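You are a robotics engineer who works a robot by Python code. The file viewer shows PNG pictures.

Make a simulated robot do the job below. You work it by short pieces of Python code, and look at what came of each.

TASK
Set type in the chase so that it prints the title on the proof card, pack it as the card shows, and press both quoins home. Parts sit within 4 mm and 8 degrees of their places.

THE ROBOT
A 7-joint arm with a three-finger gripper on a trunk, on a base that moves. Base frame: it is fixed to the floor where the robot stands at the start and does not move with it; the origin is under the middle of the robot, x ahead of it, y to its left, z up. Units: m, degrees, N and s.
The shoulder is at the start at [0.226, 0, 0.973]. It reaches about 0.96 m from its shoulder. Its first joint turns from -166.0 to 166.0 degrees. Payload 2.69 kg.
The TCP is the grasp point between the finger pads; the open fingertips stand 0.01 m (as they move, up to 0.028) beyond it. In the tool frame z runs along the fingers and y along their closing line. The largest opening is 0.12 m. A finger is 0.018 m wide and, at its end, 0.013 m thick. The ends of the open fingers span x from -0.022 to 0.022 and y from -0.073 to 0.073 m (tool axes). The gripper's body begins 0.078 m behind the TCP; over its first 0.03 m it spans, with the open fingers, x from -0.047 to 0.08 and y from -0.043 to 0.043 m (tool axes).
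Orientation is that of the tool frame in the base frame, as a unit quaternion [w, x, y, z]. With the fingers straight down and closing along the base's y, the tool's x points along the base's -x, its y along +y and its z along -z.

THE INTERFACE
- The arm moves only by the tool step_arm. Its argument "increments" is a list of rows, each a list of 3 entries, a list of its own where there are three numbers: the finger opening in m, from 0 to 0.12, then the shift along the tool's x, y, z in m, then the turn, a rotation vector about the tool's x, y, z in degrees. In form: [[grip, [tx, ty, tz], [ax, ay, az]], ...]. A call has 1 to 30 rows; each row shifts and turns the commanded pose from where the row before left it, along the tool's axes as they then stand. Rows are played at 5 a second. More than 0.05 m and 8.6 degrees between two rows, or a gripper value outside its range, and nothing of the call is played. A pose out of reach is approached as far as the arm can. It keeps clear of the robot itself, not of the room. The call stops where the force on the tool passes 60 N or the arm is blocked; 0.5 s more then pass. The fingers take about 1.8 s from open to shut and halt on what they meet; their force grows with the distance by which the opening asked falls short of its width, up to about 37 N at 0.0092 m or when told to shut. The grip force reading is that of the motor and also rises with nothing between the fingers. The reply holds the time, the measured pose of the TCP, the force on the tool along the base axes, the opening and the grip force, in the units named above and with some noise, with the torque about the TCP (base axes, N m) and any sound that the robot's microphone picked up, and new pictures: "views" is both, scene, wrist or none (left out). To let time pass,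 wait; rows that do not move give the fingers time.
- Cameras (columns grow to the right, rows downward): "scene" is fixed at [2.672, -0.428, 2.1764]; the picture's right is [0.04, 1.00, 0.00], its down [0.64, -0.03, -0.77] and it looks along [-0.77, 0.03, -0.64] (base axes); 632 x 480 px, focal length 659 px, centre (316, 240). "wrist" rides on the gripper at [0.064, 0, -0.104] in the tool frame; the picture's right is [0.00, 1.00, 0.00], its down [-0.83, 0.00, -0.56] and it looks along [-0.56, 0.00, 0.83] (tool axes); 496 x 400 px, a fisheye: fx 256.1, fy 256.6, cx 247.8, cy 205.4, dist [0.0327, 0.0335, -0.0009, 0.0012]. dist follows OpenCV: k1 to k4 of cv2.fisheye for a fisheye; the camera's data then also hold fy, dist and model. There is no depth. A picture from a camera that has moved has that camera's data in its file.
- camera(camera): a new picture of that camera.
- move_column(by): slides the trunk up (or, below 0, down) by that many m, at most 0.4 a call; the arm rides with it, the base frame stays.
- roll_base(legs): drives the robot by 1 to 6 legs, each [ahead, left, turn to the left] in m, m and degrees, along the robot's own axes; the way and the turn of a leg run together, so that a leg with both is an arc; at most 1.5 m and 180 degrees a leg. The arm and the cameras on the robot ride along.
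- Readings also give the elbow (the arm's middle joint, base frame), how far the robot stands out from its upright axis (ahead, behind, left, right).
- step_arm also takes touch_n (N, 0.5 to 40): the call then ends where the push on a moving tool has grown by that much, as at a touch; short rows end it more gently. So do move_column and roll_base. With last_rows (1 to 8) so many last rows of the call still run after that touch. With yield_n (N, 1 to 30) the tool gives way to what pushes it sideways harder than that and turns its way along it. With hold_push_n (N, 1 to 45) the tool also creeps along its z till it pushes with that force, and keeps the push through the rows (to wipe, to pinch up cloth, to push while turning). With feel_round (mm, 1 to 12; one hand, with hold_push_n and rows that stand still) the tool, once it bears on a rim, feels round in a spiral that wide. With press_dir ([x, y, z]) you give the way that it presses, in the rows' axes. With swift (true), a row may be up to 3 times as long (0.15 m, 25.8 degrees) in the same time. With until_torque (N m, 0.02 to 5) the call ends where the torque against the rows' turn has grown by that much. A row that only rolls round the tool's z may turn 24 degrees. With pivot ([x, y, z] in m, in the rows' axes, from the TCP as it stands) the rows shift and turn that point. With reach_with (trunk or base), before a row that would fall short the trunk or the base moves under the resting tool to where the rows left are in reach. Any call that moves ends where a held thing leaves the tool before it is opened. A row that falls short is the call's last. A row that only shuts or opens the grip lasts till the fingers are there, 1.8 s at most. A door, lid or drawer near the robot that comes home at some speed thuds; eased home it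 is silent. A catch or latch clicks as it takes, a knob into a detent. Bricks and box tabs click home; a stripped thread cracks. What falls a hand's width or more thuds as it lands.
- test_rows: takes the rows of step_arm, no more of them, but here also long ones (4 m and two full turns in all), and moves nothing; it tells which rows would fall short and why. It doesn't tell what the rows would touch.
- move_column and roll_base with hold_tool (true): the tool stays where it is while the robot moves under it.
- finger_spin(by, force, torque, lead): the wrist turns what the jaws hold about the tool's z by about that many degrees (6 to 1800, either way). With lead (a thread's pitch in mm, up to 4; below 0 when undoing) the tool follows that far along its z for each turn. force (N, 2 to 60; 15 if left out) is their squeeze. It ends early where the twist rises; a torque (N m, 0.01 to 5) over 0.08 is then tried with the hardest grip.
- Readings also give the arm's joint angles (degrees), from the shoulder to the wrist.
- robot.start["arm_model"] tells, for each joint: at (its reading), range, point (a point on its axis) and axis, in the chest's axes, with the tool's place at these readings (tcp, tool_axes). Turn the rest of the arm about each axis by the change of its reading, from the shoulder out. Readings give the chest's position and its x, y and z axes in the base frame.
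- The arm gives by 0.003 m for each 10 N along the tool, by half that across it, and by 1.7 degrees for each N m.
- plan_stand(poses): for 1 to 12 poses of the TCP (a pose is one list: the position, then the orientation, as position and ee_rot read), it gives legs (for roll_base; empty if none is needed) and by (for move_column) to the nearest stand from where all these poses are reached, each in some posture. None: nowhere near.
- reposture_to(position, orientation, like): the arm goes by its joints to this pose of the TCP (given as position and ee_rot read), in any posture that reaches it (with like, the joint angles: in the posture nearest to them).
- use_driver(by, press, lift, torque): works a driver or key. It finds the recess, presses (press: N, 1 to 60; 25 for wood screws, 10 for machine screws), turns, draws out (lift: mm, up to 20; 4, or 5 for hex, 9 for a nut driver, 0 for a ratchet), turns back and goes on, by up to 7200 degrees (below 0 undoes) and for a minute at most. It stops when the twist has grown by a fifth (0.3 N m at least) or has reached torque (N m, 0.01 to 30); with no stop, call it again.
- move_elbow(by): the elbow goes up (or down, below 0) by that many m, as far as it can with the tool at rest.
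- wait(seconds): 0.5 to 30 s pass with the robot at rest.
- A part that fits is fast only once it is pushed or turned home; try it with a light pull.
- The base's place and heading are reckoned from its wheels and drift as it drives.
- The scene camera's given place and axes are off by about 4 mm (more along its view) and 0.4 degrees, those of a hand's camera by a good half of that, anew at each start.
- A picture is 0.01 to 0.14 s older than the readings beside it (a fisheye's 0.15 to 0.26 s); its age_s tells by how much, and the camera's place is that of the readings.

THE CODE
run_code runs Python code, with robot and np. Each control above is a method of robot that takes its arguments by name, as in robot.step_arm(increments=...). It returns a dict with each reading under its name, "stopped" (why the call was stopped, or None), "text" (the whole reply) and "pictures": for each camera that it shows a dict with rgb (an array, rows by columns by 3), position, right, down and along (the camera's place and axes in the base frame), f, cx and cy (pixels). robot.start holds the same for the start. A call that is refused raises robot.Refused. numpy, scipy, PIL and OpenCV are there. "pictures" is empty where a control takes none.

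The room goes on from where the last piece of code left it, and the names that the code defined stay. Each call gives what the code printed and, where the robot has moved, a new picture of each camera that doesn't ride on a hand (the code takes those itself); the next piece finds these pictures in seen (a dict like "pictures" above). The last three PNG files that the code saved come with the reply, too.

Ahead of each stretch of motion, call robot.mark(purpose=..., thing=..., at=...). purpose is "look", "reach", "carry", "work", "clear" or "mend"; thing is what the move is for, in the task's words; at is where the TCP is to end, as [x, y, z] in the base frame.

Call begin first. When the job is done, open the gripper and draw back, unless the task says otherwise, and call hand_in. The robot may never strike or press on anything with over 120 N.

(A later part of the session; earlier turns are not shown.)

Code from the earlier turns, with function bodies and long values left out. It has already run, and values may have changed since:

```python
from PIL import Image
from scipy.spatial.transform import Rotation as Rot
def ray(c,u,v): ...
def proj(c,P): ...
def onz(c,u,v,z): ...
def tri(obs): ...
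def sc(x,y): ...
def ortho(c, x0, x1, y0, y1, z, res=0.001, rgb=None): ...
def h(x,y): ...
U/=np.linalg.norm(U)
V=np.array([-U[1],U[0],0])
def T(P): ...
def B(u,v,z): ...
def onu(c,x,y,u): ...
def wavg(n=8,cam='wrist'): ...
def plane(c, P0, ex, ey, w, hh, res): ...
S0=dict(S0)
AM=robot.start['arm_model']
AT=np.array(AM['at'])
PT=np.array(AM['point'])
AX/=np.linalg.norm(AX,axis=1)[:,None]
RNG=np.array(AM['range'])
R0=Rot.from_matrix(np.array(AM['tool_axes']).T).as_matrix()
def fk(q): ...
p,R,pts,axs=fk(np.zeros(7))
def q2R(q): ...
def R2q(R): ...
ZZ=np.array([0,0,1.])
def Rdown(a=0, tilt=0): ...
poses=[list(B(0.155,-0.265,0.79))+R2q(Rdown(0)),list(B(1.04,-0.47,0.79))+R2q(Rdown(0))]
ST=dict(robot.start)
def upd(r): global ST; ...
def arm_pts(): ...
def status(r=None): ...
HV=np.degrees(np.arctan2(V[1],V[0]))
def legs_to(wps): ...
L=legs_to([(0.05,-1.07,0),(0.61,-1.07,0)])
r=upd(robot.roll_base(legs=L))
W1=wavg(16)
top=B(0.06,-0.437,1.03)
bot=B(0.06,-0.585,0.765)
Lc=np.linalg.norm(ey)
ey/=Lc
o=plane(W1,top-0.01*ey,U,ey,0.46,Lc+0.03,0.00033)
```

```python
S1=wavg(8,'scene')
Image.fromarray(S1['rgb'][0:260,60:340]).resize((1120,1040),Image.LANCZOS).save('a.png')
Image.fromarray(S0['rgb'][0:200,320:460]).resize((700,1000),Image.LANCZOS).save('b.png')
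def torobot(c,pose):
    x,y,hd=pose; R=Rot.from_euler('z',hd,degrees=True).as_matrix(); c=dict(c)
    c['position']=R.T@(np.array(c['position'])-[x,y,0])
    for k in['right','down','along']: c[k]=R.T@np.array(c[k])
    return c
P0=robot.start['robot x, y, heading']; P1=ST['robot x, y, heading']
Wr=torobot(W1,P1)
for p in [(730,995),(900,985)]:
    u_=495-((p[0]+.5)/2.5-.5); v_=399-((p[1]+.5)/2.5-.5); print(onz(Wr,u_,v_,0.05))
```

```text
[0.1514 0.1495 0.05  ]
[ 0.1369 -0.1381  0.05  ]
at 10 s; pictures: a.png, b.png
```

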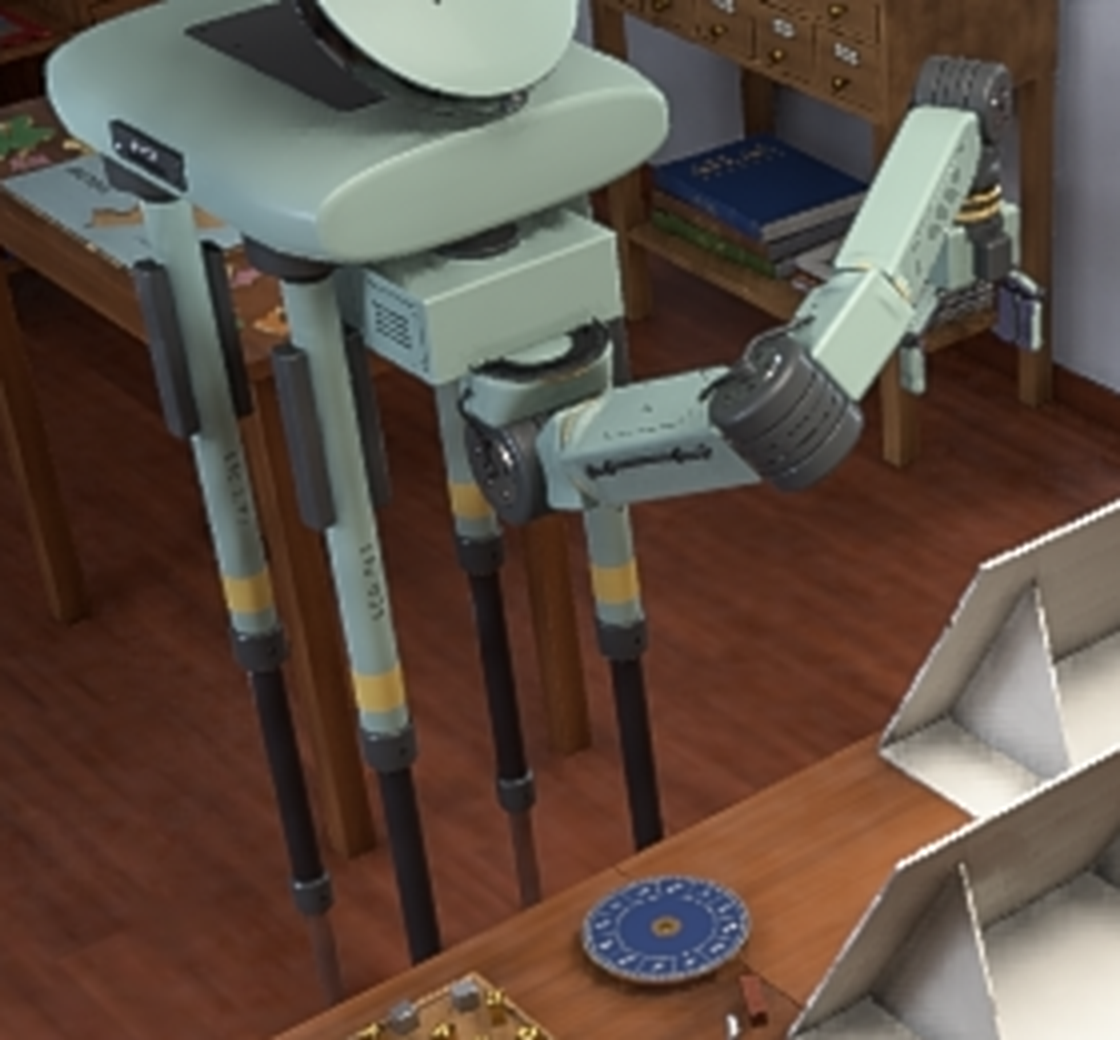

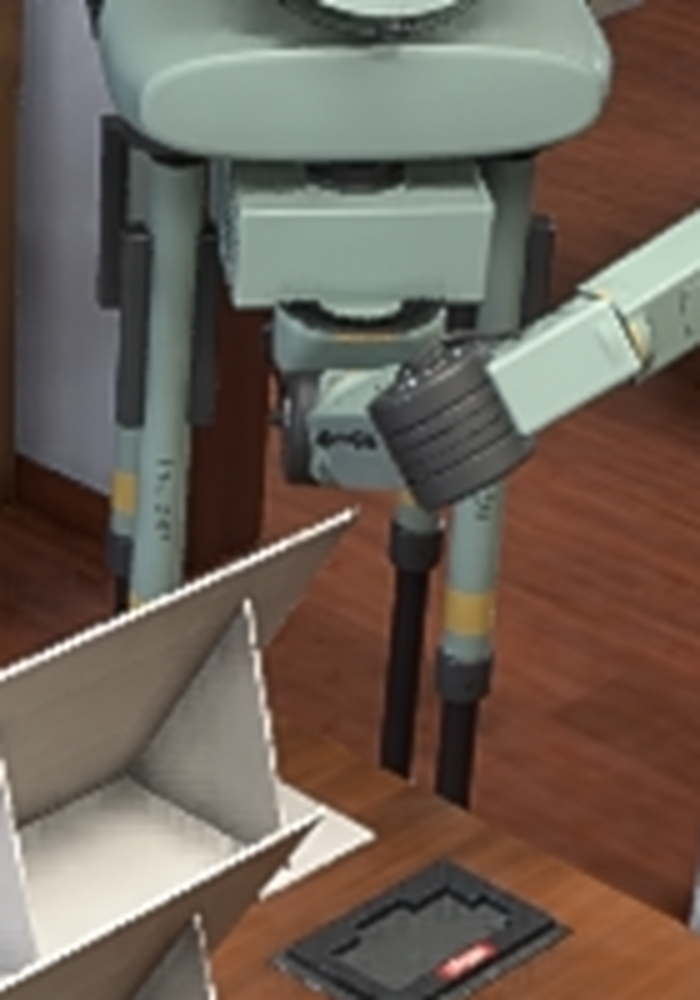

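```python
import time
def Rh(a,tilt=0):
    # tool orientation in table coords (u,v,z)
    f=np.array([-np.sin(np.radians(a)),np.cos(np.radians(a)),0]); x=-f; z=np.array([0,0,-1.]); y=np.cross(z,x)
    return np.stack([x,y,z],1)@Rot.from_rotvec([0,-np.radians(tilt),0]).as_matrix()
def chest_of(ub,vb,a,z=1.0337):
    f=np.array([-np.sin(np.radians(a)),np.cos(np.radians(a)),0]); l=np.array([-f[1],f[0],0])
    return np.array([ub,vb,z])+0.1264*f, np.stack([f,l,ZZ],1)
def seg_pts(a,b,n=12): return a+(b-a)*np.linspace(0,1,n)[:,None]
CARDS=[(0.05,0.50,-0.585,-0.437,-0.39),(0.375,0.81,-0.327,-0.178,-0.133)]
def d_card(P):
    best=np.full(len(P),9.)
    for u0,u1,vf,vt,vb in CARDS:
        du=np.maximum(0,np.maximum(u0-P[:,0],P[:,0]-u1))
        ds=[]
        for a_,b_ in [((vf,0.765),(vt,1.03)),((vb,0.765),(vt-0.025,0.985))]:
            a_=np.array(a_);b_=np.array(b_); q=P[:,1:]-a_; t=np.clip(q@(b_-a_)/((b_-a_)@(b_-a_)),0,1)
            ds.append(np.linalg.norm(q-t[:,None]*(b_-a_),axis=1))
        best=np.minimum(best,np.hypot(du,np.minimum(*ds)))
    return best
def clear(q,c,A):
    p,R,pts,_=fk(q); W=(A@pts.T).T+c; Pw=A@p+c; Rw=A@R
    ua=seg_pts(W[1],W[3]); fa=seg_pts(W[3],W[5]); hb=seg_pts(W[5],Pw-0.1*Rw[:,2],5); cam=(Pw-0.11*Rw[:,2]+0.06*Rw[:,0])[None]; fi=seg_pts(Pw-0.07*Rw[:,2],Pw,4)
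    dc=min(d_card(ua).min()-0.055,d_card(W[3:4]).min()-0.075,d_card(fa).min()-0.045,d_card(hb).min()-0.055,d_card(cam).min()-0.035,d_card(fi).min()-0.035)
    al=np.vstack([seg_pts(pts[1],pts[3]),seg_pts(pts[3],pts[5])])
    dl=min(np.hypot(al[:,0]-0.019,al[:,1]-sy).min() for sy in(0.145,-0.145))-0.055-0.04
    return dc,dl,W[3]
def ikstep(q,pd,Rd,it=6,w=np.ones(7)):
    for _ in range(it):
        p,R,pts,ax=fk(q); e=np.r_[pd-p,Rot.from_matrix(Rd@R.T).as_rotvec()]
        if np.abs(e).max()<2e-4: break
        J=np.vstack([np.cross(ax,p-pts).T,ax.T]); ww=w.copy()
        for k in range(3):
            dq=ww*(J.T@np.linalg.solve((J*ww)@J.T+1e-5*np.eye(6),e)); qn=q+np.degrees(dq)
            bad=((qn>RNG[:,1])|(qn<RNG[:,0]))&(ww>1e-3)
            if not bad.any(): break
            ww[bad]=1e-4
        q=np.clip(qn,RNG[:,0],RNG[:,1])
    p,R,_,_=fk(q)
    return q,np.linalg.norm(pd-p)
def simpath(q,wps,c,A,verbose=False):
    out=[]
    for (P0_,a0),(P1_,a1) in zip(wps[:-1],wps[1:]):
        P0_=np.array(P0_);P1_=np.array(P1_)
        n=int(max(np.linalg.norm(P1_-P0_)/0.025,abs(a1-a0)/6,1)); res=[]
        for t in np.linspace(0,1,n+1)[1:]:
            q,e=ikstep(q,A.T@(P0_+(P1_-P0_)*t-c),A.T@Rh(a0+(a1-a0)*t)); dc,dl,E=clear(q,c,A); res.append((dc,dl,e))
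        res=np.array(res); out.append((res[:,0].min(),res[:,1].min(),res[:,2].max()))
        if verbose: print(P1_,a1,'q',q.round(),'E',E.round(2),'card %.3f leg %.3f err %.3f'%out[-1])
    return q,np.array(out)
q0=np.array(ST['joint angles'])
for us,vs,a in [(0.55,-0.69,-40),(0.6,-0.69,-40),(0.55,-0.66,-30),(0.6,-0.60,0)]:
    f=np.array([-np.sin(np.radians(a)),np.cos(np.radians(a))]); ub,vb=np.array([us,vs])-0.226*f
    c,A=chest_of(ub,vb,a); p,R,_,_=fk(q0); P=A@p+c
    print('stand',ub,vb,a)
    wps=[(P,a),((0.75,-0.36,1.08),-50),((1.04,-0.47,0.95),-70),((1.04,-0.47,0.79),-70),((1.04,-0.47,0.9),-70),((0.8,-0.39,1.0),-30),((0.5,-0.31,1.0),30),((0.17,-0.26,0.95),90),((0.155,-0.25,0.79),90),((0.17,-0.26,0.95),90),((0.5,-0.31,1.0),30),((0.8,-0.39,1.0),-30),((0.96,-0.55,0.9),-70),((0.96,-0.55,0.79),-70)]
    simpath(q0,wps,c,A,True)
```

```text
stand 0.40473000021084216 -0.8631260441448889 -40
[ 0.75 -0.36  1.08] -50 q [ 49. 107. -57. 109. -62. 114. -99.] E [ 0.89 -0.65  1.15] card 0.082 leg 0.066 err 0.000
[ 1.04 -0.47  0.95] -70 q [  69.   91.  -69.   90.  -88.  111. -128.] E [ 0.9  -0.78  1.06] card 0.151 leg 0.041 err 0.000
[ 1.04 -0.47  0.79] -70 q [  73.   79.  -81.   95. -100.  100. -129.] E [ 0.89 -0.79  0.97] card 0.173 leg 0.036 err 0.000
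[ 1.04 -0.47  0.9 ] -70 q [  71.   87.  -72.   93.  -92.  108. -128.] E [ 0.9  -0.79  1.03] card 0.173 leg 0.037 err 0.000
[ 0.8  -0.39  1.  ] -30 q [  56.   95.  -61.  116.  -71.  113. -125.] E [ 0.91 -0.7   1.08] card 0.135 leg 0.039 err 0.000
[ 0.5  -0.31  1.  ] 30 q [  13.  101.  -64.  118.  -67.  107. -139.] E [ 0.81 -0.45  1.12] card 0.065 leg 0.062 err 0.000
[ 0.17 -0.26  0.95] 90 q [ -40.   94.  -72.   89.  -87.  108. -172.] E [ 0.52 -0.33  1.07] card -0.017 leg 0.065 err 0.037
[ 0.155 -0.25   0.79 ] 90 q [ -40.   87.  -88.   90.  -94.   92. -172.] E [ 0.52 -0.33  1.01] card -0.027 leg 0.065 err 0.039
[ 0.17 -0.26  0.95] 90 q [ -40.   94.  -72.   89.  -87.  108. -172.] E [ 0.52 -0.33  1.07] card -0.025 leg 0.065 err 0.038
[ 0.5  -0.31  1.  ] 30 q [   9.   94.  -60.  118.  -71.  114. -136.] E [ 0.8  -0.43  1.08] card -0.008 leg 0.067 err 0.023
[ 0.8  -0.39  1.  ] -30 q [  56.   94.  -60.  116.  -72.  115. -124.] E [ 0.91 -0.69  1.07] card 0.071 leg 0.060 err 0.000
[ 0.96 -0.55  0.9 ] -70 q [  85.   81.  -68.  115.  -89.  113. -121.] E [ 0.86 -0.87  0.99] card 0.145 leg 0.011 err 0.000
[ 0.96 -0.55  0.79] -70 q [  89.   73.  -81.  118. -101.  106. -124.] E [ 0.84 -0.88  0.93] card 0.173 leg 0.003 err 0.000
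stand 0.4547300002108421 -0.8631260441448889 -40
[ 0.75 -0.36  1.08] -50 q [ 44. 106. -55. 112. -59. 114. -90.] E [ 0.94 -0.62  1.15] card 0.087 leg 0.069 err 0.000
[ 1.04 -0.47  0.95] -70 q [  71.   89.  -67.  101.  -86.  113. -120.] E [ 0.95 -0.79  1.04] card 0.151 leg 0.038 err 0.000
[ 1.04 -0.47  0.79] -70 q [  75.   77.  -81.  106. -101.  102. -122.] E [ 0.93 -0.81  0.96] card 0.189 leg 0.032 err 0.000
[ 1.04 -0.47  0.9 ] -70 q [  73.   85.  -71.  103.  -91.  110. -120.] E [ 0.95 -0.8   1.01] card 0.189 leg 0.033 err 0.000
[ 0.8  -0.39  1.  ] -30 q [  53.   95.  -59.  122.  -68.  113. -115.] E [ 0.96 -0.68  1.08] card 0.135 leg 0.037 err 0.000
[ 0.5  -0.31  1.  ] 30 q [   5.  102.  -65.  116.  -68.  106. -133.] E [ 0.83 -0.42  1.12] card 0.065 leg 0.065 err 0.000
[ 0.17 -0.26  0.95] 90 q [ -47.   95.  -74.   82.  -87.  107. -172.] E [ 0.52 -0.34  1.08] card 0.001 leg 0.058 err 0.041
[ 0.155 -0.25   0.79 ] 90 q [ -47.   87.  -88.   82.  -94.   92. -172.] E [ 0.52 -0.34  1.02] card -0.010 leg 0.058 err 0.043
[ 0.17 -0.26  0.95] 90 q [ -47.   96.  -75.   82.  -86.  106. -172.] E [ 0.52 -0.34  1.08] card -0.009 leg 0.058 err 0.042
[ 0.5  -0.31  1.  ] 30 q [   1.   94.  -60.  116.  -72.  115. -130.] E [ 0.81 -0.4   1.07] card 0.013 leg 0.061 err 0.025
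[ 0.8  -0.39  1.  ] -30 q [  52.   93.  -58.  122.  -69.  115. -115.] E [ 0.96 -0.67  1.07] card 0.071 leg 0.064 err 0.000
[ 0.96 -0.55  0.9 ] -70 q [  86.   80.  -67.  124.  -86.  115. -113.] E [ 0.91 -0.87  0.98] card 0.145 leg 0.008 err 0.000
[ 0.96 -0.55  0.79] -70 q [  91.   71.  -81.  127. -101.  108. -117.] E [ 0.88 -0.89  0.92] card 0.189 leg -0.001 err 0.000
stand 0.43700000000000006 -0.8557217412552832 -30
[ 0.75 -0.36  1.08] -50 q [ 63. 106. -54. 113. -59. 114. -98.] E [ 0.89 -0.65  1.15] card 0.081 leg 0.051 err 0.000
[ 1.04 -0.47  0.95] -70 q [  83.   91.  -68.   93.  -88.  111. -130.] E [ 0.89 -0.77  1.05] card 0.148 leg 0.014 err 0.000
[ 1.04 -0.47  0.79] -70 q [  87.   78.  -81.   98. -100.  100. -131.] E [ 0.88 -0.79  0.97] card 0.148 leg 0.007 err 0.000
[ 1.04 -0.47  0.9 ] -70 q [  85.   87.  -72.   96.  -92.  108. -130.] E [ 0.89 -0.78  1.02] card 0.148 leg 0.008 err 0.000
[ 0.8  -0.39  1.  ] -30 q [  71.   94.  -59.  120.  -69.  114. -125.] E [ 0.91 -0.7   1.08] card 0.135 leg 0.011 err 0.000
[ 0.5  -0.31  1.  ] 30 q [  26.  103.  -63.  123.  -64.  105. -137.] E [ 0.82 -0.44  1.13] card 0.065 leg 0.042 err 0.000
[ 0.17 -0.26  0.95] 90 q [ -30.   95.  -73.   91.  -85.  107. -172.] E [ 0.52 -0.3   1.07] card -0.013 leg 0.071 err 0.024
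[ 0.155 -0.25   0.79 ] 90 q [ -30.   85.  -86.   93.  -95.   94. -172.] E [ 0.52 -0.3   1.01] card -0.025 leg 0.071 err 0.027
[ 0.17 -0.26  0.95] 90 q [ -31.   93.  -71.   91.  -87.  109. -172.] E [ 0.51 -0.3   1.06] card -0.025 leg 0.071 err 0.026
[ 0.5  -0.31  1.  ] 30 q [  21.   93.  -58.  123.  -68.  115. -132.] E [ 0.81 -0.41  1.07] card -0.009 leg 0.071 err 0.009
[ 0.8  -0.39  1.  ] -30 q [  70.   94.  -59.  120.  -70.  115. -125.] E [ 0.91 -0.7   1.07] card 0.071 leg 0.039 err 0.000
[ 0.96 -0.55  0.9 ] -70 q [  99.   81.  -68.  117.  -88.  114. -124.] E [ 0.85 -0.86  0.99] card 0.145 leg -0.024 err 0.000
[ 0.96 -0.55  0.79] -70 q [ 103.   72.  -81.  119. -101.  107. -127.] E [ 0.82 -0.87  0.93] card 0.148 leg -0.034 err 0.000
stand 0.6 -0.826 0
[ 0.75 -0.36  1.08] -50 q [ 97. 104. -46. 124. -51. 115. -88.] E [ 0.94 -0.61  1.14] card 0.034 leg -0.019 err 0.000
[ 1.04 -0.47  0.95] -70 q [ 124.   88.  -66.  107.  -84.  114. -126.] E [ 0.92 -0.78  1.04] card 0.120 leg -0.093 err 0.000
[ 1.04 -0.47  0.79] -70 q [ 129.   76.  -82.  112. -100.  103. -129.] E [ 0.89 -0.79  0.95] card 0.120 leg -0.092 err 0.000
[ 1.04 -0.47  0.9 ] -70 q [ 126.   84.  -70.  110.  -89.  111. -126.] E [ 0.91 -0.78  1.01] card 0.120 leg -0.091 err 0.000
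[ 0.8  -0.39  1.  ] -30 q [ 108.   95.  -54.  133.  -60.  112. -118.] E [ 0.95 -0.68  1.08] card 0.120 leg -0.093 err 0.000
[ 0.5  -0.31  1.  ] 30 q [  54.  110.  -62.  130.  -56.   97. -126.] E [ 0.85 -0.38  1.17] card 0.065 leg -0.041 err 0.000
[ 0.17 -0.26  0.95] 90 q [  -9.   92.  -69.   88.  -89.  111. -172.] E [ 0.51 -0.25  1.06] card 0.002 leg 0.066 err 0.001
[ 0.155 -0.25   0.79 ] 90 q [  -8.  100. -101.   89.  -80.   79. -172.] E [ 0.52 -0.25  1.09] card -0.049 leg 0.071 err 0.038
[ 0.17 -0.26  0.95] 90 q [  -8.   95.  -73.   88.  -85.  107. -172.] E [ 0.52 -0.25  1.08] card -0.030 leg 0.071 err 0.019
[ 0.5  -0.31  1.  ] 30 q [  43.   93.  -54.  130.  -63.  114. -116.] E [ 0.82 -0.32  1.07] card 0.002 leg 0.069 err 0.000
[ 0.8  -0.39  1.  ] -30 q [ 106.   92.  -53.  133.  -61.  115. -116.] E [ 0.95 -0.67  1.07] card 0.071 leg -0.045 err 0.000
[ 0.96 -0.55  0.9 ] -70 q [ 141.   80.  -67.  128.  -84.  115. -124.] E [ 0.85 -0.86  0.98] card 0.120 leg -0.092 err 0.000
[ 0.96 -0.55  0.79] -70 q [ 147.   71.  -82.  131. -100.  108. -129.] E [ 0.82 -0.86  0.92] card 0.120 leg -0.043 err 0.000
at 10 s; pictures: none, as the robot has not moved
```

```python
MT=np.stack([U,V,ZZ],1)   # table -> base
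def Rp(a,ty=0,tx=0): return Rh(a)@Rot.from_rotvec([np.radians(tx),-np.radians(ty),0]).as_matrix()
AH=[1.3]
def cur():
    P=T(ST['position']); R=MT.T@q2R(ST['ee_rot'])
    zt=R[:,2]; z0=np.array([0,0,-1.]); ax=np.cross(z0,zt); s_=np.linalg.norm(ax)
    rv=ax/s_*np.arctan2(s_,z0@zt) if s_>1e-9 else np.zeros(3)
    Ry=Rot.from_rotvec(-rv).as_matrix()@R; f=-Ry[:,0]; a=np.degrees(np.arctan2(-f[0],f[1]))
    a+=360*np.round((AH[0]-a)/360); AH[0]=a
    l=np.degrees(Ry.T@rv)
    return np.array([P[0],P[1],P[2],a,-l[1],l[0],GR[0]])
GR=[0.12]
def mkpath(x0,wps,step=0.045,astep=8.0,rnd=0.05,ease_in=True,ease_out=True):
    X=[np.array(x0,float)]+[np.array(w,float) for w in wps]
    def dist(a,b): return max(np.linalg.norm(b[:3]-a[:3])/step,np.linalg.norm(b[3:6]-a[3:6])/astep,abs(b[6]-a[6])/0.02,1e-6)
    D=[X[0]]
    for i in range(1,len(X)-1):
        a,b,c=X[i-1],X[i],X[i+1]; r_=rnd[i-1] if hasattr(rnd,'__len__') else rnd
        ta=min(0.5,r_/step/dist(a,b)); tc=min(0.5,r_/step/dist(b,c))
        p0=b+(a-b)*ta; p2=b+(c-b)*tc
        for t in np.linspace(0,1,12): D.append((1-t)**2*p0+2*t*(1-t)*b+t*t*p2)
    D.append(X[-1]); D=np.array(D)
    s_=np.r_[0,np.cumsum([dist(a,b) for a,b in zip(D[:-1],D[1:])])]; L_=s_[-1]
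    n=1
    while True:
        w_=np.ones(n)
        if ease_in and n>2: w_[0]=0.5
        if ease_out and n>2: w_[-1]=0.35
        if ease_out and n>4: w_[-2]=0.7
        if w_.sum()>=L_: break
        n+=1
    ss=np.cumsum(w_)/w_.sum()*L_
    return np.stack([np.interp(ss,s_,D[:,k]) for k in range(7)],1)
def mkrows(x0,path):
    rows=[]; P=x0[:3]; R=Rp(*x0[3:6])
    for x in path:
        Rn=Rp(*x[3:6]); rows.append([float(np.clip(x[6],0,0.12)),[float(t) for t in R.T@(x[:3]-P)],[float(t) for t in np.degrees(Rot.from_matrix(R.T@Rn).as_rotvec())]]); P=x[:3]; R=Rn
    return rows
LOG=[]
def play(path,x0,hold=0,**kw):
    rows=mkrows(x0,path)+[[float(path[-1][6]),[0,0,0],[0,0,0]]]*hold; pa=list(path)+[path[-1]]*hold
    nchunk=int(np.ceil(len(rows)/30)); sz=int(np.ceil(len(rows)/nchunk))
    for i in range(0,len(rows),sz):
        q_=np.array(ST['joint angles'])
        r=upd(robot.step_arm(increments=rows[i:i+sz],**kw)); last=pa[min(i+sz,len(rows))-1]; GR[0]=last[6]; AH[0]=last[3]
        LOG.append((q_,np.array(pa[i:i+sz]),dict(ST)))
        if r['stopped']: break
    return r
def go(wps,hold=0,quiet=False,step=0.045,astep=8.0,rnd=0.05,ease_in=True,ease_out=True,x0=None,**kw):
    x0=cur() if x0 is None else x0; path=mkpath(x0,wps,step,astep,rnd,ease_in,ease_out); r=play(path,x0,hold,**kw)
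    if not quiet: status(r)
    return r
def chest_now(): return T(ST['chest position']), MT.T@np.array(ST['chest axes']).T
def predict(path,q=None,c=None,A=None,w=np.ones(7)):
    if q is None: q=np.array(ST['joint angles'])
    if c is None: c,A=chest_now()
    out=[]
    for x in path:
        q,e=ikstep(q,A.T@(x[:3]-c),A.T@Rp(*x[3:6]),w=w); dc,dl,E=clear(q,c,A); out.append(np.r_[q,E,dc,dl,e])
    return np.array(out)
def mark(purpose,thing,x): robot.mark(purpose=purpose,thing=thing,at=[float(t) for t in B(*x[:3])])
def show(c,name='a.png',k=2.5): Image.fromarray(c['rgb'][::-1,::-1]).resize((int(496*k),int(400*k)),Image.LANCZOS).save(name)
x0=cur(); print(x0)
wp=[[0.33,-0.63,1.085,0,18,0,0.09]]
print(predict(mkpath(x0,wp))[-1].round(2))
mark('look','proof card',wp[-1]); r=go(wp)
W2=wavg(10); show(W2)
Image.fromarray(plane(W2,top-0.05*ey-0.03*U,U,ey,0.46,Lc+0.06,0.0004)).save('b.png')
```

```text
[ 0.2741 -0.6391  1.0844  1.3267 -0.      0.      0.12  ]
[ 11.26 117.04 -54.69 122.14 -63.48 111.13 -59.12   0.63  -0.52   1.22   0.16   0.07   0.  ]
t 10.9 stop None TCP [ 0.3282 -0.6302  1.0845] a -0.1 tilt 17.9 open 0.0895 gf 0.1 F [-0.8, 0.8, 0.1]
  q [10.9, 117.1, -55.0, 121.9, -63.6, 111.0, -59.2] elbow [ 0.6275 -0.5219  1.2137] sh [ 0.6044 -0.8348  1.0336] base [ 0.6083 -1.0626] 1.3
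at 11 s; pictures: scene, a.png, b.png
```

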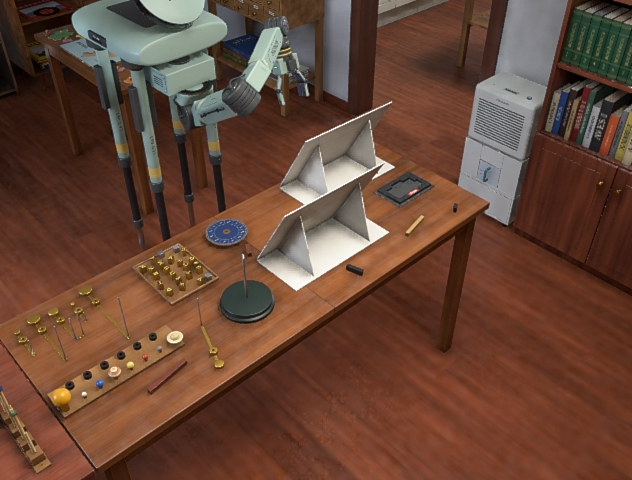

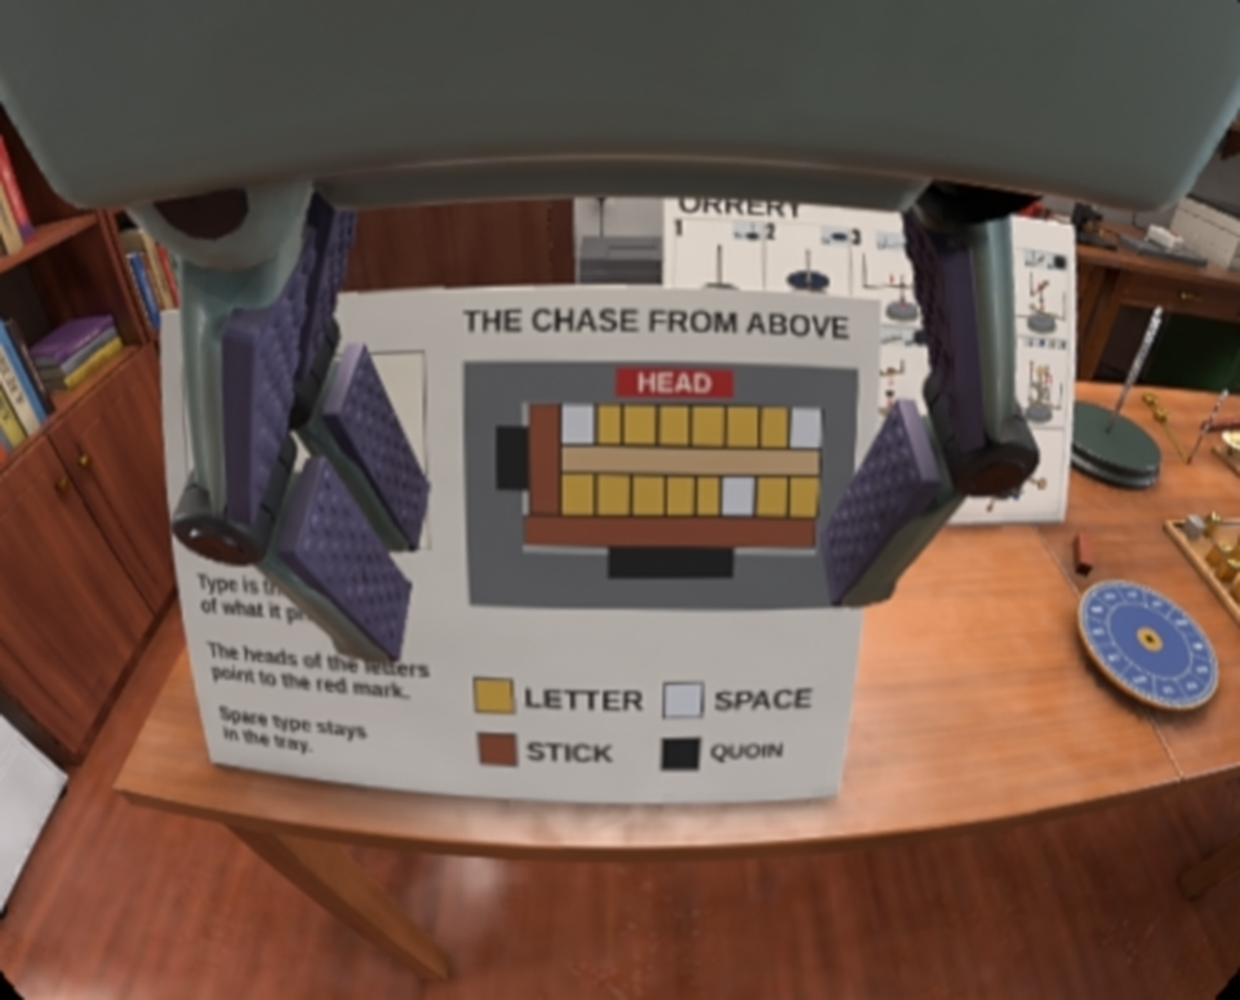

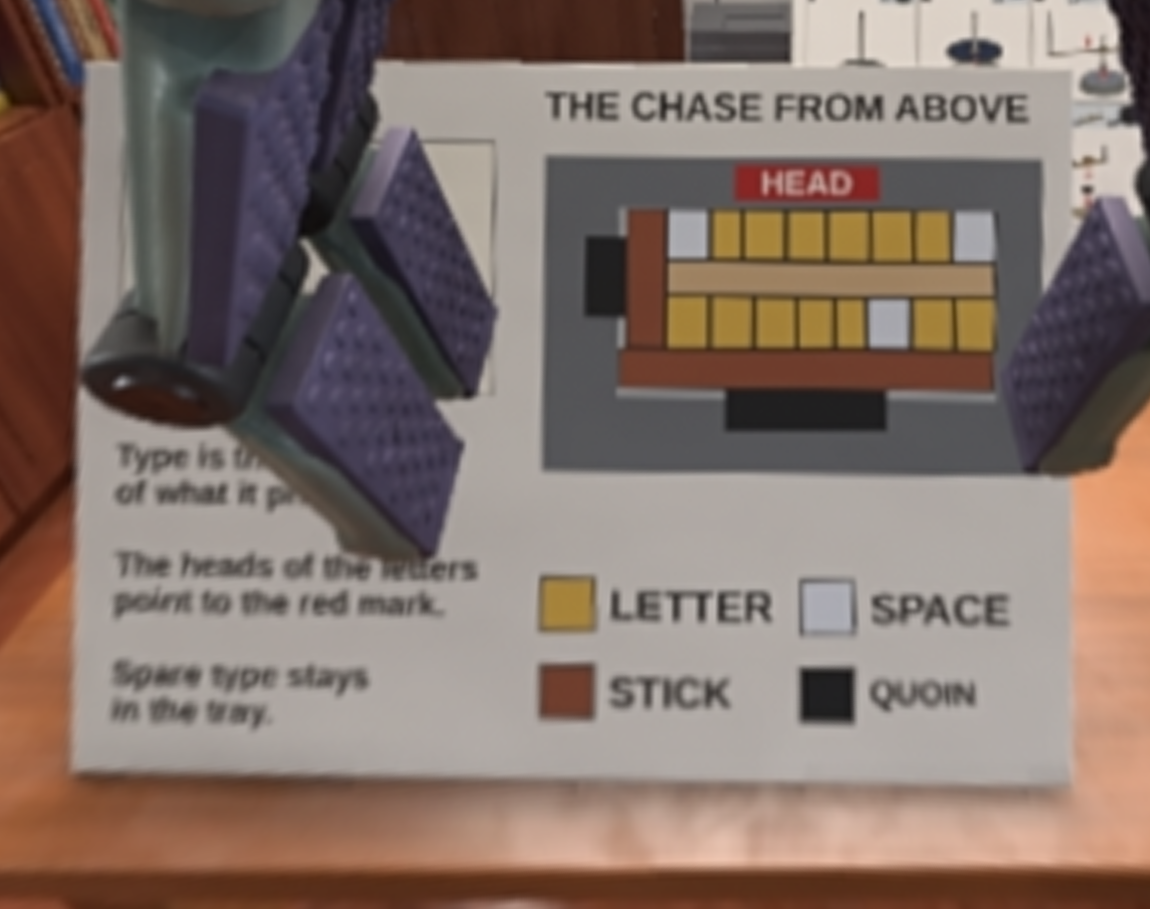

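```python
def fl(x,y,k=2.5): return (495-((x+.5)/k-.5),399-((y+.5)/k-.5))
for n,obs in dict(br=[(W1,*fl(905,642)),(W2,*fl(838,797)),(S0,*sc(160,432))],tr=[(W2,*fl(880,301)),(S0,*sc(262,245))],tl=[(W2,*fl(161,312)),(S0,*sc(605,90))],
   disc=[(W1,*fl(1186,520)),(W2,*fl(1149,638)),(S0,*h(453,463))],c2br=[(W2,*fl(1064,520)),(S0,*sc(68,720))],c2tr=[(W2,*fl(1075,224)),(S0,*sc(180,545))],rod=[(W2,*fl(1158,309)),(S0,*h(486,510))],tfl=[(W1,*fl(214,650)),(W2,*fl(118,790))]).items():
    P,e=tri(obs); print(n,T(P),e)
def swivel(q,target_fn,n=40,step=1.5):
    # move along null space, returns list of postures both ways
    p0,R0_,_,_=fk(q); res=[q.copy()]
    for sg in(1,-1):
        qq=q.copy(); prev=None
        for i in range(n):
            p,R,pts,ax=fk(qq); J=np.vstack([np.cross(ax,p-pts).T,ax.T]); nv=np.linalg.svd(J)[2][-1]
            if prev is None: nv=nv*np.sign(nv[2])*sg
            elif nv@prev<0: nv=-nv
            prev=nv; qn=qq+nv*step
            if ((qn>RNG[:,1])|(qn<RNG[:,0])).any(): break
            qq,_=ikstep(qn,p0,R0_); res.append(qq.copy()) if sg>0 else res.insert(0,qq.copy())
    return res
for us,vs,a in [(0.55,-0.69,-40),(0.60,-0.69,-40),(0.58,-0.66,-30)]:
    f=np.array([-np.sin(np.radians(a)),np.cos(np.radians(a))]); ub,vb=np.array([us,vs])-0.226*f
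    c,A=chest_of(ub,vb,a); p,R,_,_=fk(q0); P=A@p+c
    q,_=simpath(q0,[(P,a),((0.155,-0.25,1.0),-90),((0.155,-0.25,0.78),-90)],c,A)
    sw=swivel(q,None,80); print('STAND',us,vs,a)
    for qq in sw[::12]:
        dc,dl,E=clear(qq,c,A); 
        if E[2]<1.08: continue
        wps=[((0.155,-0.25,0.78),-90),((0.17,-0.26,0.9),-90),((0.5,-0.31,0.98),-130),((0.8,-0.39,0.98),-180),((1.0,-0.5,0.9),-200),((1.0,-0.5,0.78),-200)]
        q2,o=simpath(qq,wps,c,A)
        print(qq.round(),E.round(2),'%.3f'%dc,'->',q2.round(),o[:,0].round(3),o[:,1].min().round(3),o[:,2].max().round(3))
```

```text
br [ 0.4809 -0.5619  0.7719] [array([-2.9, -3.2]), array([-7.7, -3.2]), array([5.8, 0. ])]
tr [ 0.4788 -0.4253  1.0392] [array([-12.2,  -7.3]), array([ 5.3, -2.1])]
tl [ 0.075  -0.4278  1.0422] [array([-6.6, -6.2]), array([ 1.1, -3.6])]
disc [ 0.7984 -0.4657  0.7886] [array([-2.7, -1.6]), array([-5.5, -1.3]), array([5.7, 1.8])]
c2br [ 0.8048 -0.3016  0.7784] [array([-5.8, -2. ]), array([5.1, 0.4])]
c2tr [ 0.8053 -0.1501  1.0439] [array([-6.2, -2. ]), array([ 6. , -0.3])]
rod [ 0.9511 -0.1628  0.972 ] [array([-5.8, -1. ]), array([6., 1.])]
tfl [-0.0403 -0.582   0.7663] [array([-0. , -0.1]), array([-0. ,  0.1])]
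STAND 0.55 -0.69 -40
[ -61.  124. -146.   81.  -35.   53.  -26.] [ 0.42 -0.4   1.21] 0.080 -> [  79.  101. -101.  106.  -82.   76.    5.] [0.075 0.024 0.061 0.132 0.173] 0.021 0.0
[ -55.  120. -136.   81.  -46.   57.  -20.] [ 0.44 -0.38  1.19] 0.063 -> [  79.  102. -102.  106.  -82.   76.    5.] [0.074 0.024 0.061 0.132 0.173] 0.021 0.0
[ -50.  115. -126.   81.  -56.   62.  -15.] [ 0.46 -0.36  1.16] 0.043 -> [  79.  101. -101.  106.  -82.   76.    5.] [0.055 0.024 0.061 0.132 0.173] 0.021 0.0
[ -46.  108. -115.   81.  -67.   69.  -11.] [ 0.48 -0.35  1.13] 0.020 -> [  79.  101. -101.  106.  -82.   76.    5.] [0.031 0.024 0.061 0.132 0.173] 0.021 0.0
[ -43.  101. -106.   81.  -77.   76.   -9.] [ 0.5  -0.34  1.09] -0.007 -> [ 79.  99. -99. 106. -84.  79.   6.] [0.005 0.024 0.061 0.132 0.173] 0.021 0.0
STAND 0.6 -0.69 -40
[ -67.  119. -147.   71.  -34.   58.  -25.] [ 0.44 -0.4   1.18] 0.067 -> [  81.  101. -100.  116.  -84.   77.   13.] [0.076 0.024 0.061 0.132 0.189] 0.015 0.0
[ -61.  116. -136.   71.  -45.   61.  -20.] [ 0.45 -0.39  1.17] 0.050 -> [  81.  101. -100.  116.  -84.   77.   13.] [0.063 0.024 0.061 0.132 0.189] 0.015 0.0
[ -57.  111. -125.   71.  -56.   66.  -16.] [ 0.47 -0.37  1.14] 0.030 -> [  81.  101. -100.  116.  -84.   77.   13.] [0.044 0.024 0.061 0.132 0.189] 0.015 0.0
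[ -53.  105. -115.   71.  -67.   72.  -12.] [ 0.49 -0.35  1.11] 0.008 -> [  81.  101. -100.  116.  -84.   77.   13.] [0.022 0.024 0.061 0.132 0.189] 0.015 0.0
STAND 0.58 -0.66 -30
[ -55.  124. -146.   82.  -35.   53.  -22.] [ 0.43 -0.38  1.21] 0.067 -> [ 96.  97. -97. 114. -86.  80.   8.] [0.064 0.024 0.061 0.132 0.157] -0.016 0.0
[ -49.  120. -136.   82.  -46.   57.  -16.] [ 0.45 -0.36  1.19] 0.053 -> [ 96.  97. -97. 114. -87.  80.   8.] [0.063 0.024 0.061 0.132 0.157] -0.016 0.0
[ -44.  115. -126.   82.  -57.   62.  -11.] [ 0.47 -0.34  1.16] 0.035 -> [ 96.  97. -97. 114. -87.  80.   8.] [0.047 0.024 0.061 0.132 0.157] -0.016 0.0
[ -40.  108. -115.   82.  -67.   69.   -7.] [ 0.49 -0.32  1.13] 0.015 -> [ 96.  97. -98. 114. -86.  80.   8.] [0.027 0.024 0.061 0.132 0.157] -0.016 0.0
[ -37.  101. -106.   82.  -77.   77.   -4.] [ 0.5  -0.31  1.09] -0.004 -> [ 96.  94. -96. 114. -88.  83.   8.] [0.007 0.024 0.061 0.132 0.157] -0.016 0.0
at 11 s; pictures: none, as the robot has not moved
```

```python
for c_,pp in [(W1,[(300,668),(600,682),(900,678),(1200,655)]),(W2,[(200,810),(600,845),(900,828),(1200,775)])]:
    print([T(onz(c_,*fl(*p),0.765)).round(3) for p in pp])
print([T(onz(W2,*fl(*p),0.767)).round(3) for p in [(212,762),(838,797),(1064,520),(1165,524),(1084,556)]])
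CARDS=[(0.04,0.47,-0.57,-0.42,-0.375),(0.355,0.79,-0.305,-0.157,-0.11)]
def cyc(us,vs,a,zt=1.0,vm=-0.29,verbose=False,ta=-200):
    f=np.array([-np.sin(np.radians(a)),np.cos(np.radians(a))]); ub,vb=np.array([us,vs])-0.226*f
    c,A=chest_of(ub,vb,a); p,R,_,_=fk(q0); P=A@p+c
    q,_=simpath(q0,[(P,a),((0.13,-0.23,1.0),-90),((0.13,-0.23,0.78),-90)],c,A)
    q=swivel(q,None,80)[0]
    wps=[((0.13,-0.23,0.78),-90),((0.14,-0.24,0.88),-90),((0.45,vm,zt),-130),((0.75,-0.34,zt),-170),((0.98,-0.47,0.88),ta),((0.98,-0.47,0.78),ta)]
    q,o=simpath(q,wps,c,A); q1,o1=simpath(q,wps[::-1],c,A,verbose)
    legv=vb+0.145*(np.cos(np.radians(a))+abs(np.sin(np.radians(a))))+0.03
    print(us,vs,a,zt,vm,'leg v %.3f'%legv,'tray',q.round(),'chase',q1.round(),o1[:,0].round(3),o1[:,1].min().round(3),o1[:,2].max().round(3))
for us,vs,a in [(0.50,-0.68,-40),(0.54,-0.68,-40),(0.50,-0.66,-33),(0.54,-0.66,-33),(0.46,-0.66,-33)]:
    for zt,vm in [(1.0,-0.29),(1.06,-0.25)]: cyc(us,vs,a,zt,vm)
```

```text
[array([ 0.038, -0.587,  0.765]), array([ 0.258, -0.581,  0.765]), array([ 0.471, -0.58 ,  0.765]), array([ 0.77 , -0.583,  0.765])]
[array([ 0.036, -0.584,  0.765]), array([ 0.314, -0.579,  0.765]), array([ 0.509, -0.579,  0.765]), array([ 0.78 , -0.582,  0.765])]
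[array([ 0.031, -0.546,  0.767]), array([ 0.471, -0.553,  0.767]), array([ 0.804, -0.281,  0.767]), array([ 0.953, -0.292,  0.767]), array([ 0.797, -0.336,  0.767])]
0.5 -0.68 -40 1.0 -0.29 leg v -0.619 tray [  74.  100. -101.   98.  -82.   78.    2.] chase [ -40.  102. -107.   84.  -75.   75.  -10.] [ 0.175  0.11   0.066  0.032 -0.002] 0.032 0.0
0.5 -0.68 -40 1.06 -0.25 leg v -0.619 tray [ 75.  95. -97.  98. -86.  83.   3.] chase [ -39.  101. -105.   84.  -78.   77.  -10.] [ 0.175  0.139  0.061  0.028 -0.009] 0.031 0.0
0.54 -0.68 -40 1.0 -0.29 leg v -0.619 tray [  77.   99. -100.  106.  -84.   78.    8.] chase [ -46.  101. -107.   77.  -75.   77.  -11.] [ 0.183  0.11   0.066  0.032 -0.006] 0.027 0.0
0.54 -0.68 -40 1.06 -0.25 leg v -0.619 tray [ 77.  94. -96. 106. -88.  84.   9.] chase [ -46.   99. -105.   77.  -78.   78.  -10.] [ 0.183  0.139  0.061  0.028 -0.011] 0.027 0.0
0.5 -0.66 -33 1.0 -0.29 leg v -0.619 tray [  85.   98. -100.  100.  -84.   79.    1.] chase [ -32.  103. -107.   88.  -75.   74.   -7.] [ 0.158  0.11   0.066  0.032 -0.001] 0.01 0.0
0.5 -0.66 -33 1.06 -0.25 leg v -0.619 tray [ 85.  93. -95. 100. -88.  84.   2.] chase [ -32.  102. -105.   88.  -77.   75.   -7.] [ 0.158  0.139  0.061  0.028 -0.006] 0.01 0.0
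0.54 -0.66 -33 1.0 -0.29 leg v -0.619 tray [ 87.  97. -98. 108. -85.  80.   7.] chase [ -38.  102. -107.   81.  -75.   76.   -8.] [ 0.167  0.11   0.066  0.032 -0.001] 0.005 0.0
0.54 -0.66 -33 1.06 -0.25 leg v -0.619 tray [ 88.  92. -94. 108. -90.  86.   7.] chase [ -38.  100. -105.   81.  -78.   77.   -7.] [ 0.167  0.139  0.061  0.028 -0.005] 0.005 0.0
0.46 -0.66 -33 1.0 -0.29 leg v -0.619 tray [  82.   99. -101.   91.  -81.   78.   -5.] chase [ -26.  105. -108.   94.  -75.   72.   -7.] [0.155 0.11  0.066 0.032 0.004] 0.017 0.0
0.46 -0.66 -33 1.06 -0.25 leg v -0.619 tray [ 82.  95. -97.  91. -86.  83.  -4.] chase [ -26.  104. -106.   94.  -77.   74.   -7.] [ 0.155  0.139  0.061  0.028 -0.002] 0.017 0.0
at 11 s; pictures: none, as the robot has not moved
```

```python
KX=[np.array([[0,-a[2],a[1]],[a[2],0,-a[0]],[-a[1],a[0],0]]) for a in AX]; KX2=[k@k for k in KX]; I3=np.eye(3); TCP0=np.array(AM['tcp'])
def fk(q):
    R=I3; t=np.zeros(3); pts=np.empty((7,3)); axs=np.empty((7,3)); th=np.radians(q-AT); s_=np.sin(th); c_=1-np.cos(th)
    for i in range(7):
        p=R@PT[i]+t; pts[i]=p; axs[i]=R@AX[i]
        R=R@(I3+s_[i]*KX[i]+c_[i]*KX2[i]); t=p-R@PT[i]
    return R@TCP0+t,R@R0,pts,axs
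def ikstep(q,pd,Rd,it=6,w=np.ones(7)):
    for _ in range(it):
        p,R,pts,ax=fk(q); E=Rd@R.T; e=np.concatenate([pd-p,0.5*np.array([E[2,1]-E[1,2],E[0,2]-E[2,0],E[1,0]-E[0,1]])])
        if np.abs(e).max()<3e-4: break
        d=p-pts; J=np.empty((6,7)); J[3:]=ax.T
        J[0]=ax[:,1]*d[:,2]-ax[:,2]*d[:,1]; J[1]=ax[:,2]*d[:,0]-ax[:,0]*d[:,2]; J[2]=ax[:,0]*d[:,1]-ax[:,1]*d[:,0]
        ww=w.copy()
        for k in range(3):
            dq=ww*(J.T@np.linalg.solve((J*ww)@J.T+1e-5*np.eye(6),e)); qn=q+np.degrees(dq)
            bad=((qn>RNG[:,1])|(qn<RNG[:,0]))&(ww>1e-3)
            if not bad.any(): break
            ww[bad]=1e-4
        q=np.clip(qn,RNG[:,0],RNG[:,1])
    return q,np.linalg.norm(e[:3])
L10=np.linspace(0,1,10)[:,None]
def clear(q,c,A,parts=False):
    p,R,pts,ax=fk(q); W=pts@A.T+c; Pw=A@p+c; Rw=A@R; ax=ax@A.T
    ua=W[1]+ax[2]*0.36*L10; fa=W[5]-ax[4]*0.36*L10; el=np.array([W[3]+0.02*ax[3],W[3]-0.02*ax[3]])
    hb=np.array([Pw-k*Rw[:,2] for k in(0.11,0.15,0.19,0.235)]); cam=(Pw-0.105*Rw[:,2]+0.055*Rw[:,0])[None]; fi=np.array([Pw-k*Rw[:,2] for k in(0,0.03,0.06)])
    P=np.vstack([ua,fa,el,hb,cam,fi]); rad=np.r_[[0.048]*10,[0.04]*10,[0.055]*2,[0.052]*4,0.035,0.028,0.035,0.05]
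    d=d_card(P)-rad
    al=(np.vstack([ua,fa])-c)@A
    dl=min(np.hypot(al[:,0]-0.019,al[:,1]-sy).min() for sy in(0.145,-0.145))-0.05-0.04
    if parts: return d[:22].min(),d[22:].min(),dl,W[3]
    return d.min(),dl,W[3]
def stand(us,vs,a):
    f=np.array([-np.sin(np.radians(a)),np.cos(np.radians(a))]); ub,vb=np.array([us,vs])-0.226*f
    return chest_of(ub,vb,a)
def vs_for(a,legv=-0.617): return legv-0.03-0.145*(np.cos(np.radians(a))+abs(np.sin(np.radians(a))))+0.226*np.cos(np.radians(a))
def X(u,v,z,a,g=0.03,ty=0,tx=0): return [u,v,z,a,ty,tx,g]
def cyc(us,a,zt=0.87,vm=-0.31,ta=-200,am=-130,verbose=False,tray=(0.98,-0.45),ch=(0.13,-0.23)):
    vs=vs_for(a); c,A=stand(us,vs,a)
    q,_=ikstep(np.array([-50,115,-126,81,-56,62,-15.]),A.T@(np.array([*ch,0.78])-c),A.T@Rh(-90),it=30)
    w_=[X(*ch,0.78,-90),X(*ch,0.84,-90),X(0.42,vm,zt,am),X(0.7,vm-0.03,zt,(am+ta)/2),X(*tray,0.86,ta),X(*tray,0.78,ta)]
    pf=mkpath(w_[0],w_[1:],rnd=0.06); pb=mkpath(w_[-1],w_[-2::-1],rnd=0.06)
    for k in range(2):
        o1=predict(pf,q,c,A); o2=predict(pb,o1[-1,:7],c,A); q=o2[-1,:7]
    pr=np.array([clear(o[:7],c,A,True)[:3] for o in np.vstack([o1,o2])])
    print('us %.2f a %d vs %.3f zt %.2f am %d ta %d'%(us,a,vs,zt,am,ta),'tray',o1[-1,:7].round(),'chase',q.round(),'arm,hand,leg',pr.min(0).round(3),'err',max(o1[:,-1].max(),o2[:,-1].max()).round(3))
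t0=time.time()
for us in(0.46,0.50,0.55,0.60):
    for a in(-28,-40,-55):
        cyc(us,a)
for am in(-90,-160,-200): cyc(0.5,-35,am=am)
for ta in(-100,-290): cyc(0.5,-35,ta=ta)
for zt in(0.84,0.92): cyc(0.5,-35,zt=zt)
print(time.time()-t0)
```

```text
us 0.46 a -28 vs -0.644 zt 0.87 am -130 ta -200 tray [  84.  107. -110.   91.  -72.   70.   -7.] chase [ -21.  107. -108.   97.  -75.   70.   -5.] arm,hand,leg [0.023 0.007 0.   ] err 0.0
us 0.46 a -40 vs -0.678 zt 0.87 am -130 ta -200 tray [  66.  108. -113.   88.  -70.   69.   -6.] chase [ -34.  105. -109.   91.  -74.   72.  -10.] arm,hand,leg [0.026 0.007 0.039] err 0.0
us 0.46 a -55 vs -0.719 zt 0.87 am -130 ta -200 tray [  44.  109. -116.   83.  -67.   68.   -5.] chase [ -51.  104. -109.   82.  -73.   74.  -17.] arm,hand,leg [0.028 0.007 0.065] err 0.0
us 0.50 a -28 vs -0.644 zt 0.87 am -130 ta -200 tray [  86.  108. -109.  100.  -74.   69.   -1.] chase [ -27.  105. -108.   91.  -75.   72.   -5.] arm,hand,leg [ 0.023  0.007 -0.006] err 0.0
us 0.50 a -40 vs -0.678 zt 0.87 am -130 ta -200 tray [  69.  110. -112.   97.  -71.   68.    1.] chase [ -40.  104. -108.   84.  -74.   74.  -10.] arm,hand,leg [0.024 0.007 0.034] err 0.0
us 0.50 a -55 vs -0.719 zt 0.87 am -130 ta -200 tray [  47.  111. -115.   92.  -68.   66.    1.] chase [ -57.  102. -109.   75.  -73.   75.  -17.] arm,hand,leg [0.021 0.007 0.057] err 0.0
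us 0.55 a -28 vs -0.644 zt 0.87 am -130 ta -200 tray [  89.  110. -108.  110.  -76.   68.    7.] chase [ -35.  103. -108.   82.  -74.   74.   -5.] arm,hand,leg [ 0.03   0.007 -0.013] err 0.0
us 0.55 a -40 vs -0.678 zt 0.87 am -130 ta -200 tray [  71.  112. -110.  107.  -73.   66.    8.] chase [ -48.  102. -108.   75.  -74.   76.  -11.] arm,hand,leg [0.027 0.007 0.03 ] err 0.0
us 0.55 a -55 vs -0.719 zt 0.87 am -130 ta -200 tray [  49.  113. -113.  102.  -70.   64.    9.] chase [ -65.  100. -109.   65.  -73.   77.  -18.] arm,hand,leg [0.006 0.007 0.046] err 0.0
us 0.60 a -28 vs -0.644 zt 0.87 am -130 ta -200 tray [  91.  111. -106.  119.  -78.   67.   15.] chase [ -43.  101. -108.   71.  -74.   77.   -7.] arm,hand,leg [ 0.036  0.007 -0.018] err 0.0
us 0.60 a -40 vs -0.678 zt 0.87 am -130 ta -200 tray [  72.  113. -109.  116.  -76.   64.   16.] chase [ -56.   99. -108.   63.  -74.   78.  -13.] arm,hand,leg [0.023 0.007 0.026] err 0.0
us 0.60 a -55 vs -0.719 zt 0.87 am -130 ta -200 tray [  50.  115. -111.  111.  -72.   63.   17.] chase [ -74.   97. -108.   52.  -73.   80.  -21.] arm,hand,leg [-0.018  0.007  0.027] err 0.0
us 0.50 a -35 vs -0.664 zt 0.87 am -90 ta -200 tray [  74.  113. -115.   98.  -68.   64.   -2.] chase [ -36.  107. -112.   87.  -71.   70.   -9.] arm,hand,leg [0.032 0.008 0.022] err 0.0
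us 0.50 a -35 vs -0.664 zt 0.87 am -160 ta -200 tray [  77.  106. -108.   98.  -75.   71.    1.] chase [ -34.  102. -106.   87.  -77.   75.   -7.] arm,hand,leg [0.017 0.008 0.019] err 0.0
us 0.50 a -35 vs -0.664 zt 0.87 am -200 ta -200 tray [  79.  101. -103.   98.  -81.   76.    2.] chase [ -33.   99. -102.   87.  -81.   79.   -7.] arm,hand,leg [0.008 0.005 0.016] err 0.0
us 0.50 a -35 vs -0.664 zt 0.87 am -130 ta -100 tray [  79.   99. -101.   98.  -82.   78.  -98.] chase [ -35.  104. -109.   87.  -74.   73.   -8.] arm,hand,leg [0.024 0.007 0.016] err 0.0
us 0.50 a -35 vs -0.664 zt 0.87 am -130 ta -290 tray [  73.  116. -118.   98.  -65.   61.   87.] chase [ -34.  101. -105.   87.  -77.   76.   -7.] arm,hand,leg [0.015 0.008 0.024] err 0.0
us 0.50 a -35 vs -0.664 zt 0.84 am -130 ta -200 tray [  75.  112. -113.   98.  -70.   65.   -1.] chase [ -35.  104. -109.   87.  -74.   73.   -8.] arm,hand,leg [ 0.024 -0.002  0.022] err 0.0
us 0.50 a -35 vs -0.664 zt 0.92 am -130 ta -200 tray [  78.  104. -106.   98.  -77.   73.    1.] chase [ -34.  104. -108.   87.  -75.   73.   -8.] arm,hand,leg [0.022 0.024 0.017] err 0.0
2.009960889816284
at 11 s; pictures: none, as the robot has not moved
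```

```python
S2=wavg(24,'scene')
o=plane(S2,B(0.90,-0.33,0.79),U,-V,0.28,0.28,0.00028)
Image.fromarray(o).save('a.png')
for zt_ in(0.765,0.785):
    w_=np.linalg.norm(onz(W2,*fl(212,762),zt_)-onz(W2,*fl(838,797),zt_))
    for z_ in np.arange(1.0,1.07,0.002):
        a_,b_=onz(W2,*fl(161,312),z_),onz(W2,*fl(880,301),z_)
        if np.linalg.norm(a_-b_)<w_: print(zt_,w_,z_,T(a_),T(b_)); break
# widths on the card
o=plane(W2,top-0.05*ey-0.03*U,U,ey,0.46,Lc+0.06,0.0001)
Image.fromarray(o[700:1800,2300:4100]).resize((1350,825)).save('b.png')
g=o.astype(float).sum(2)
from scipy.signal import find_peaks
for y0,y1 in[(880,1010),(1230,1370)]:
    pr=g[y0:y1,2400:4050].mean(0); pk,_=find_peaks(-pr,prominence=15); print(pk,np.diff(pk))
pr=g[750:1800,3150:3220].mean(1); pk,_=find_peaks(-pr,prominence=15); print(pk,np.diff(pk))
```

```text
0.765 0.4414904278887936 1.038 [ 0.0323 -0.3883  1.038 ] [ 0.471  -0.3988  1.038 ]
0.785 0.4193105520842825 1.044 [ 0.0464 -0.4044  1.044 ] [ 0.464  -0.4144  1.044 ]
[ 255  366  443  568  741  905 1082 1251 1403 1594] [111  77 125 173 164 177 169 152 191]
[ 114  257  371  435  615  670  787  939 1063 1247 1417] [143 114  64 180  55 117 152 124 184 170]
[ 47  84 293 441 648 943] [ 37 209 148 207 295]
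at 11 s; pictures: a.png, b.png
```

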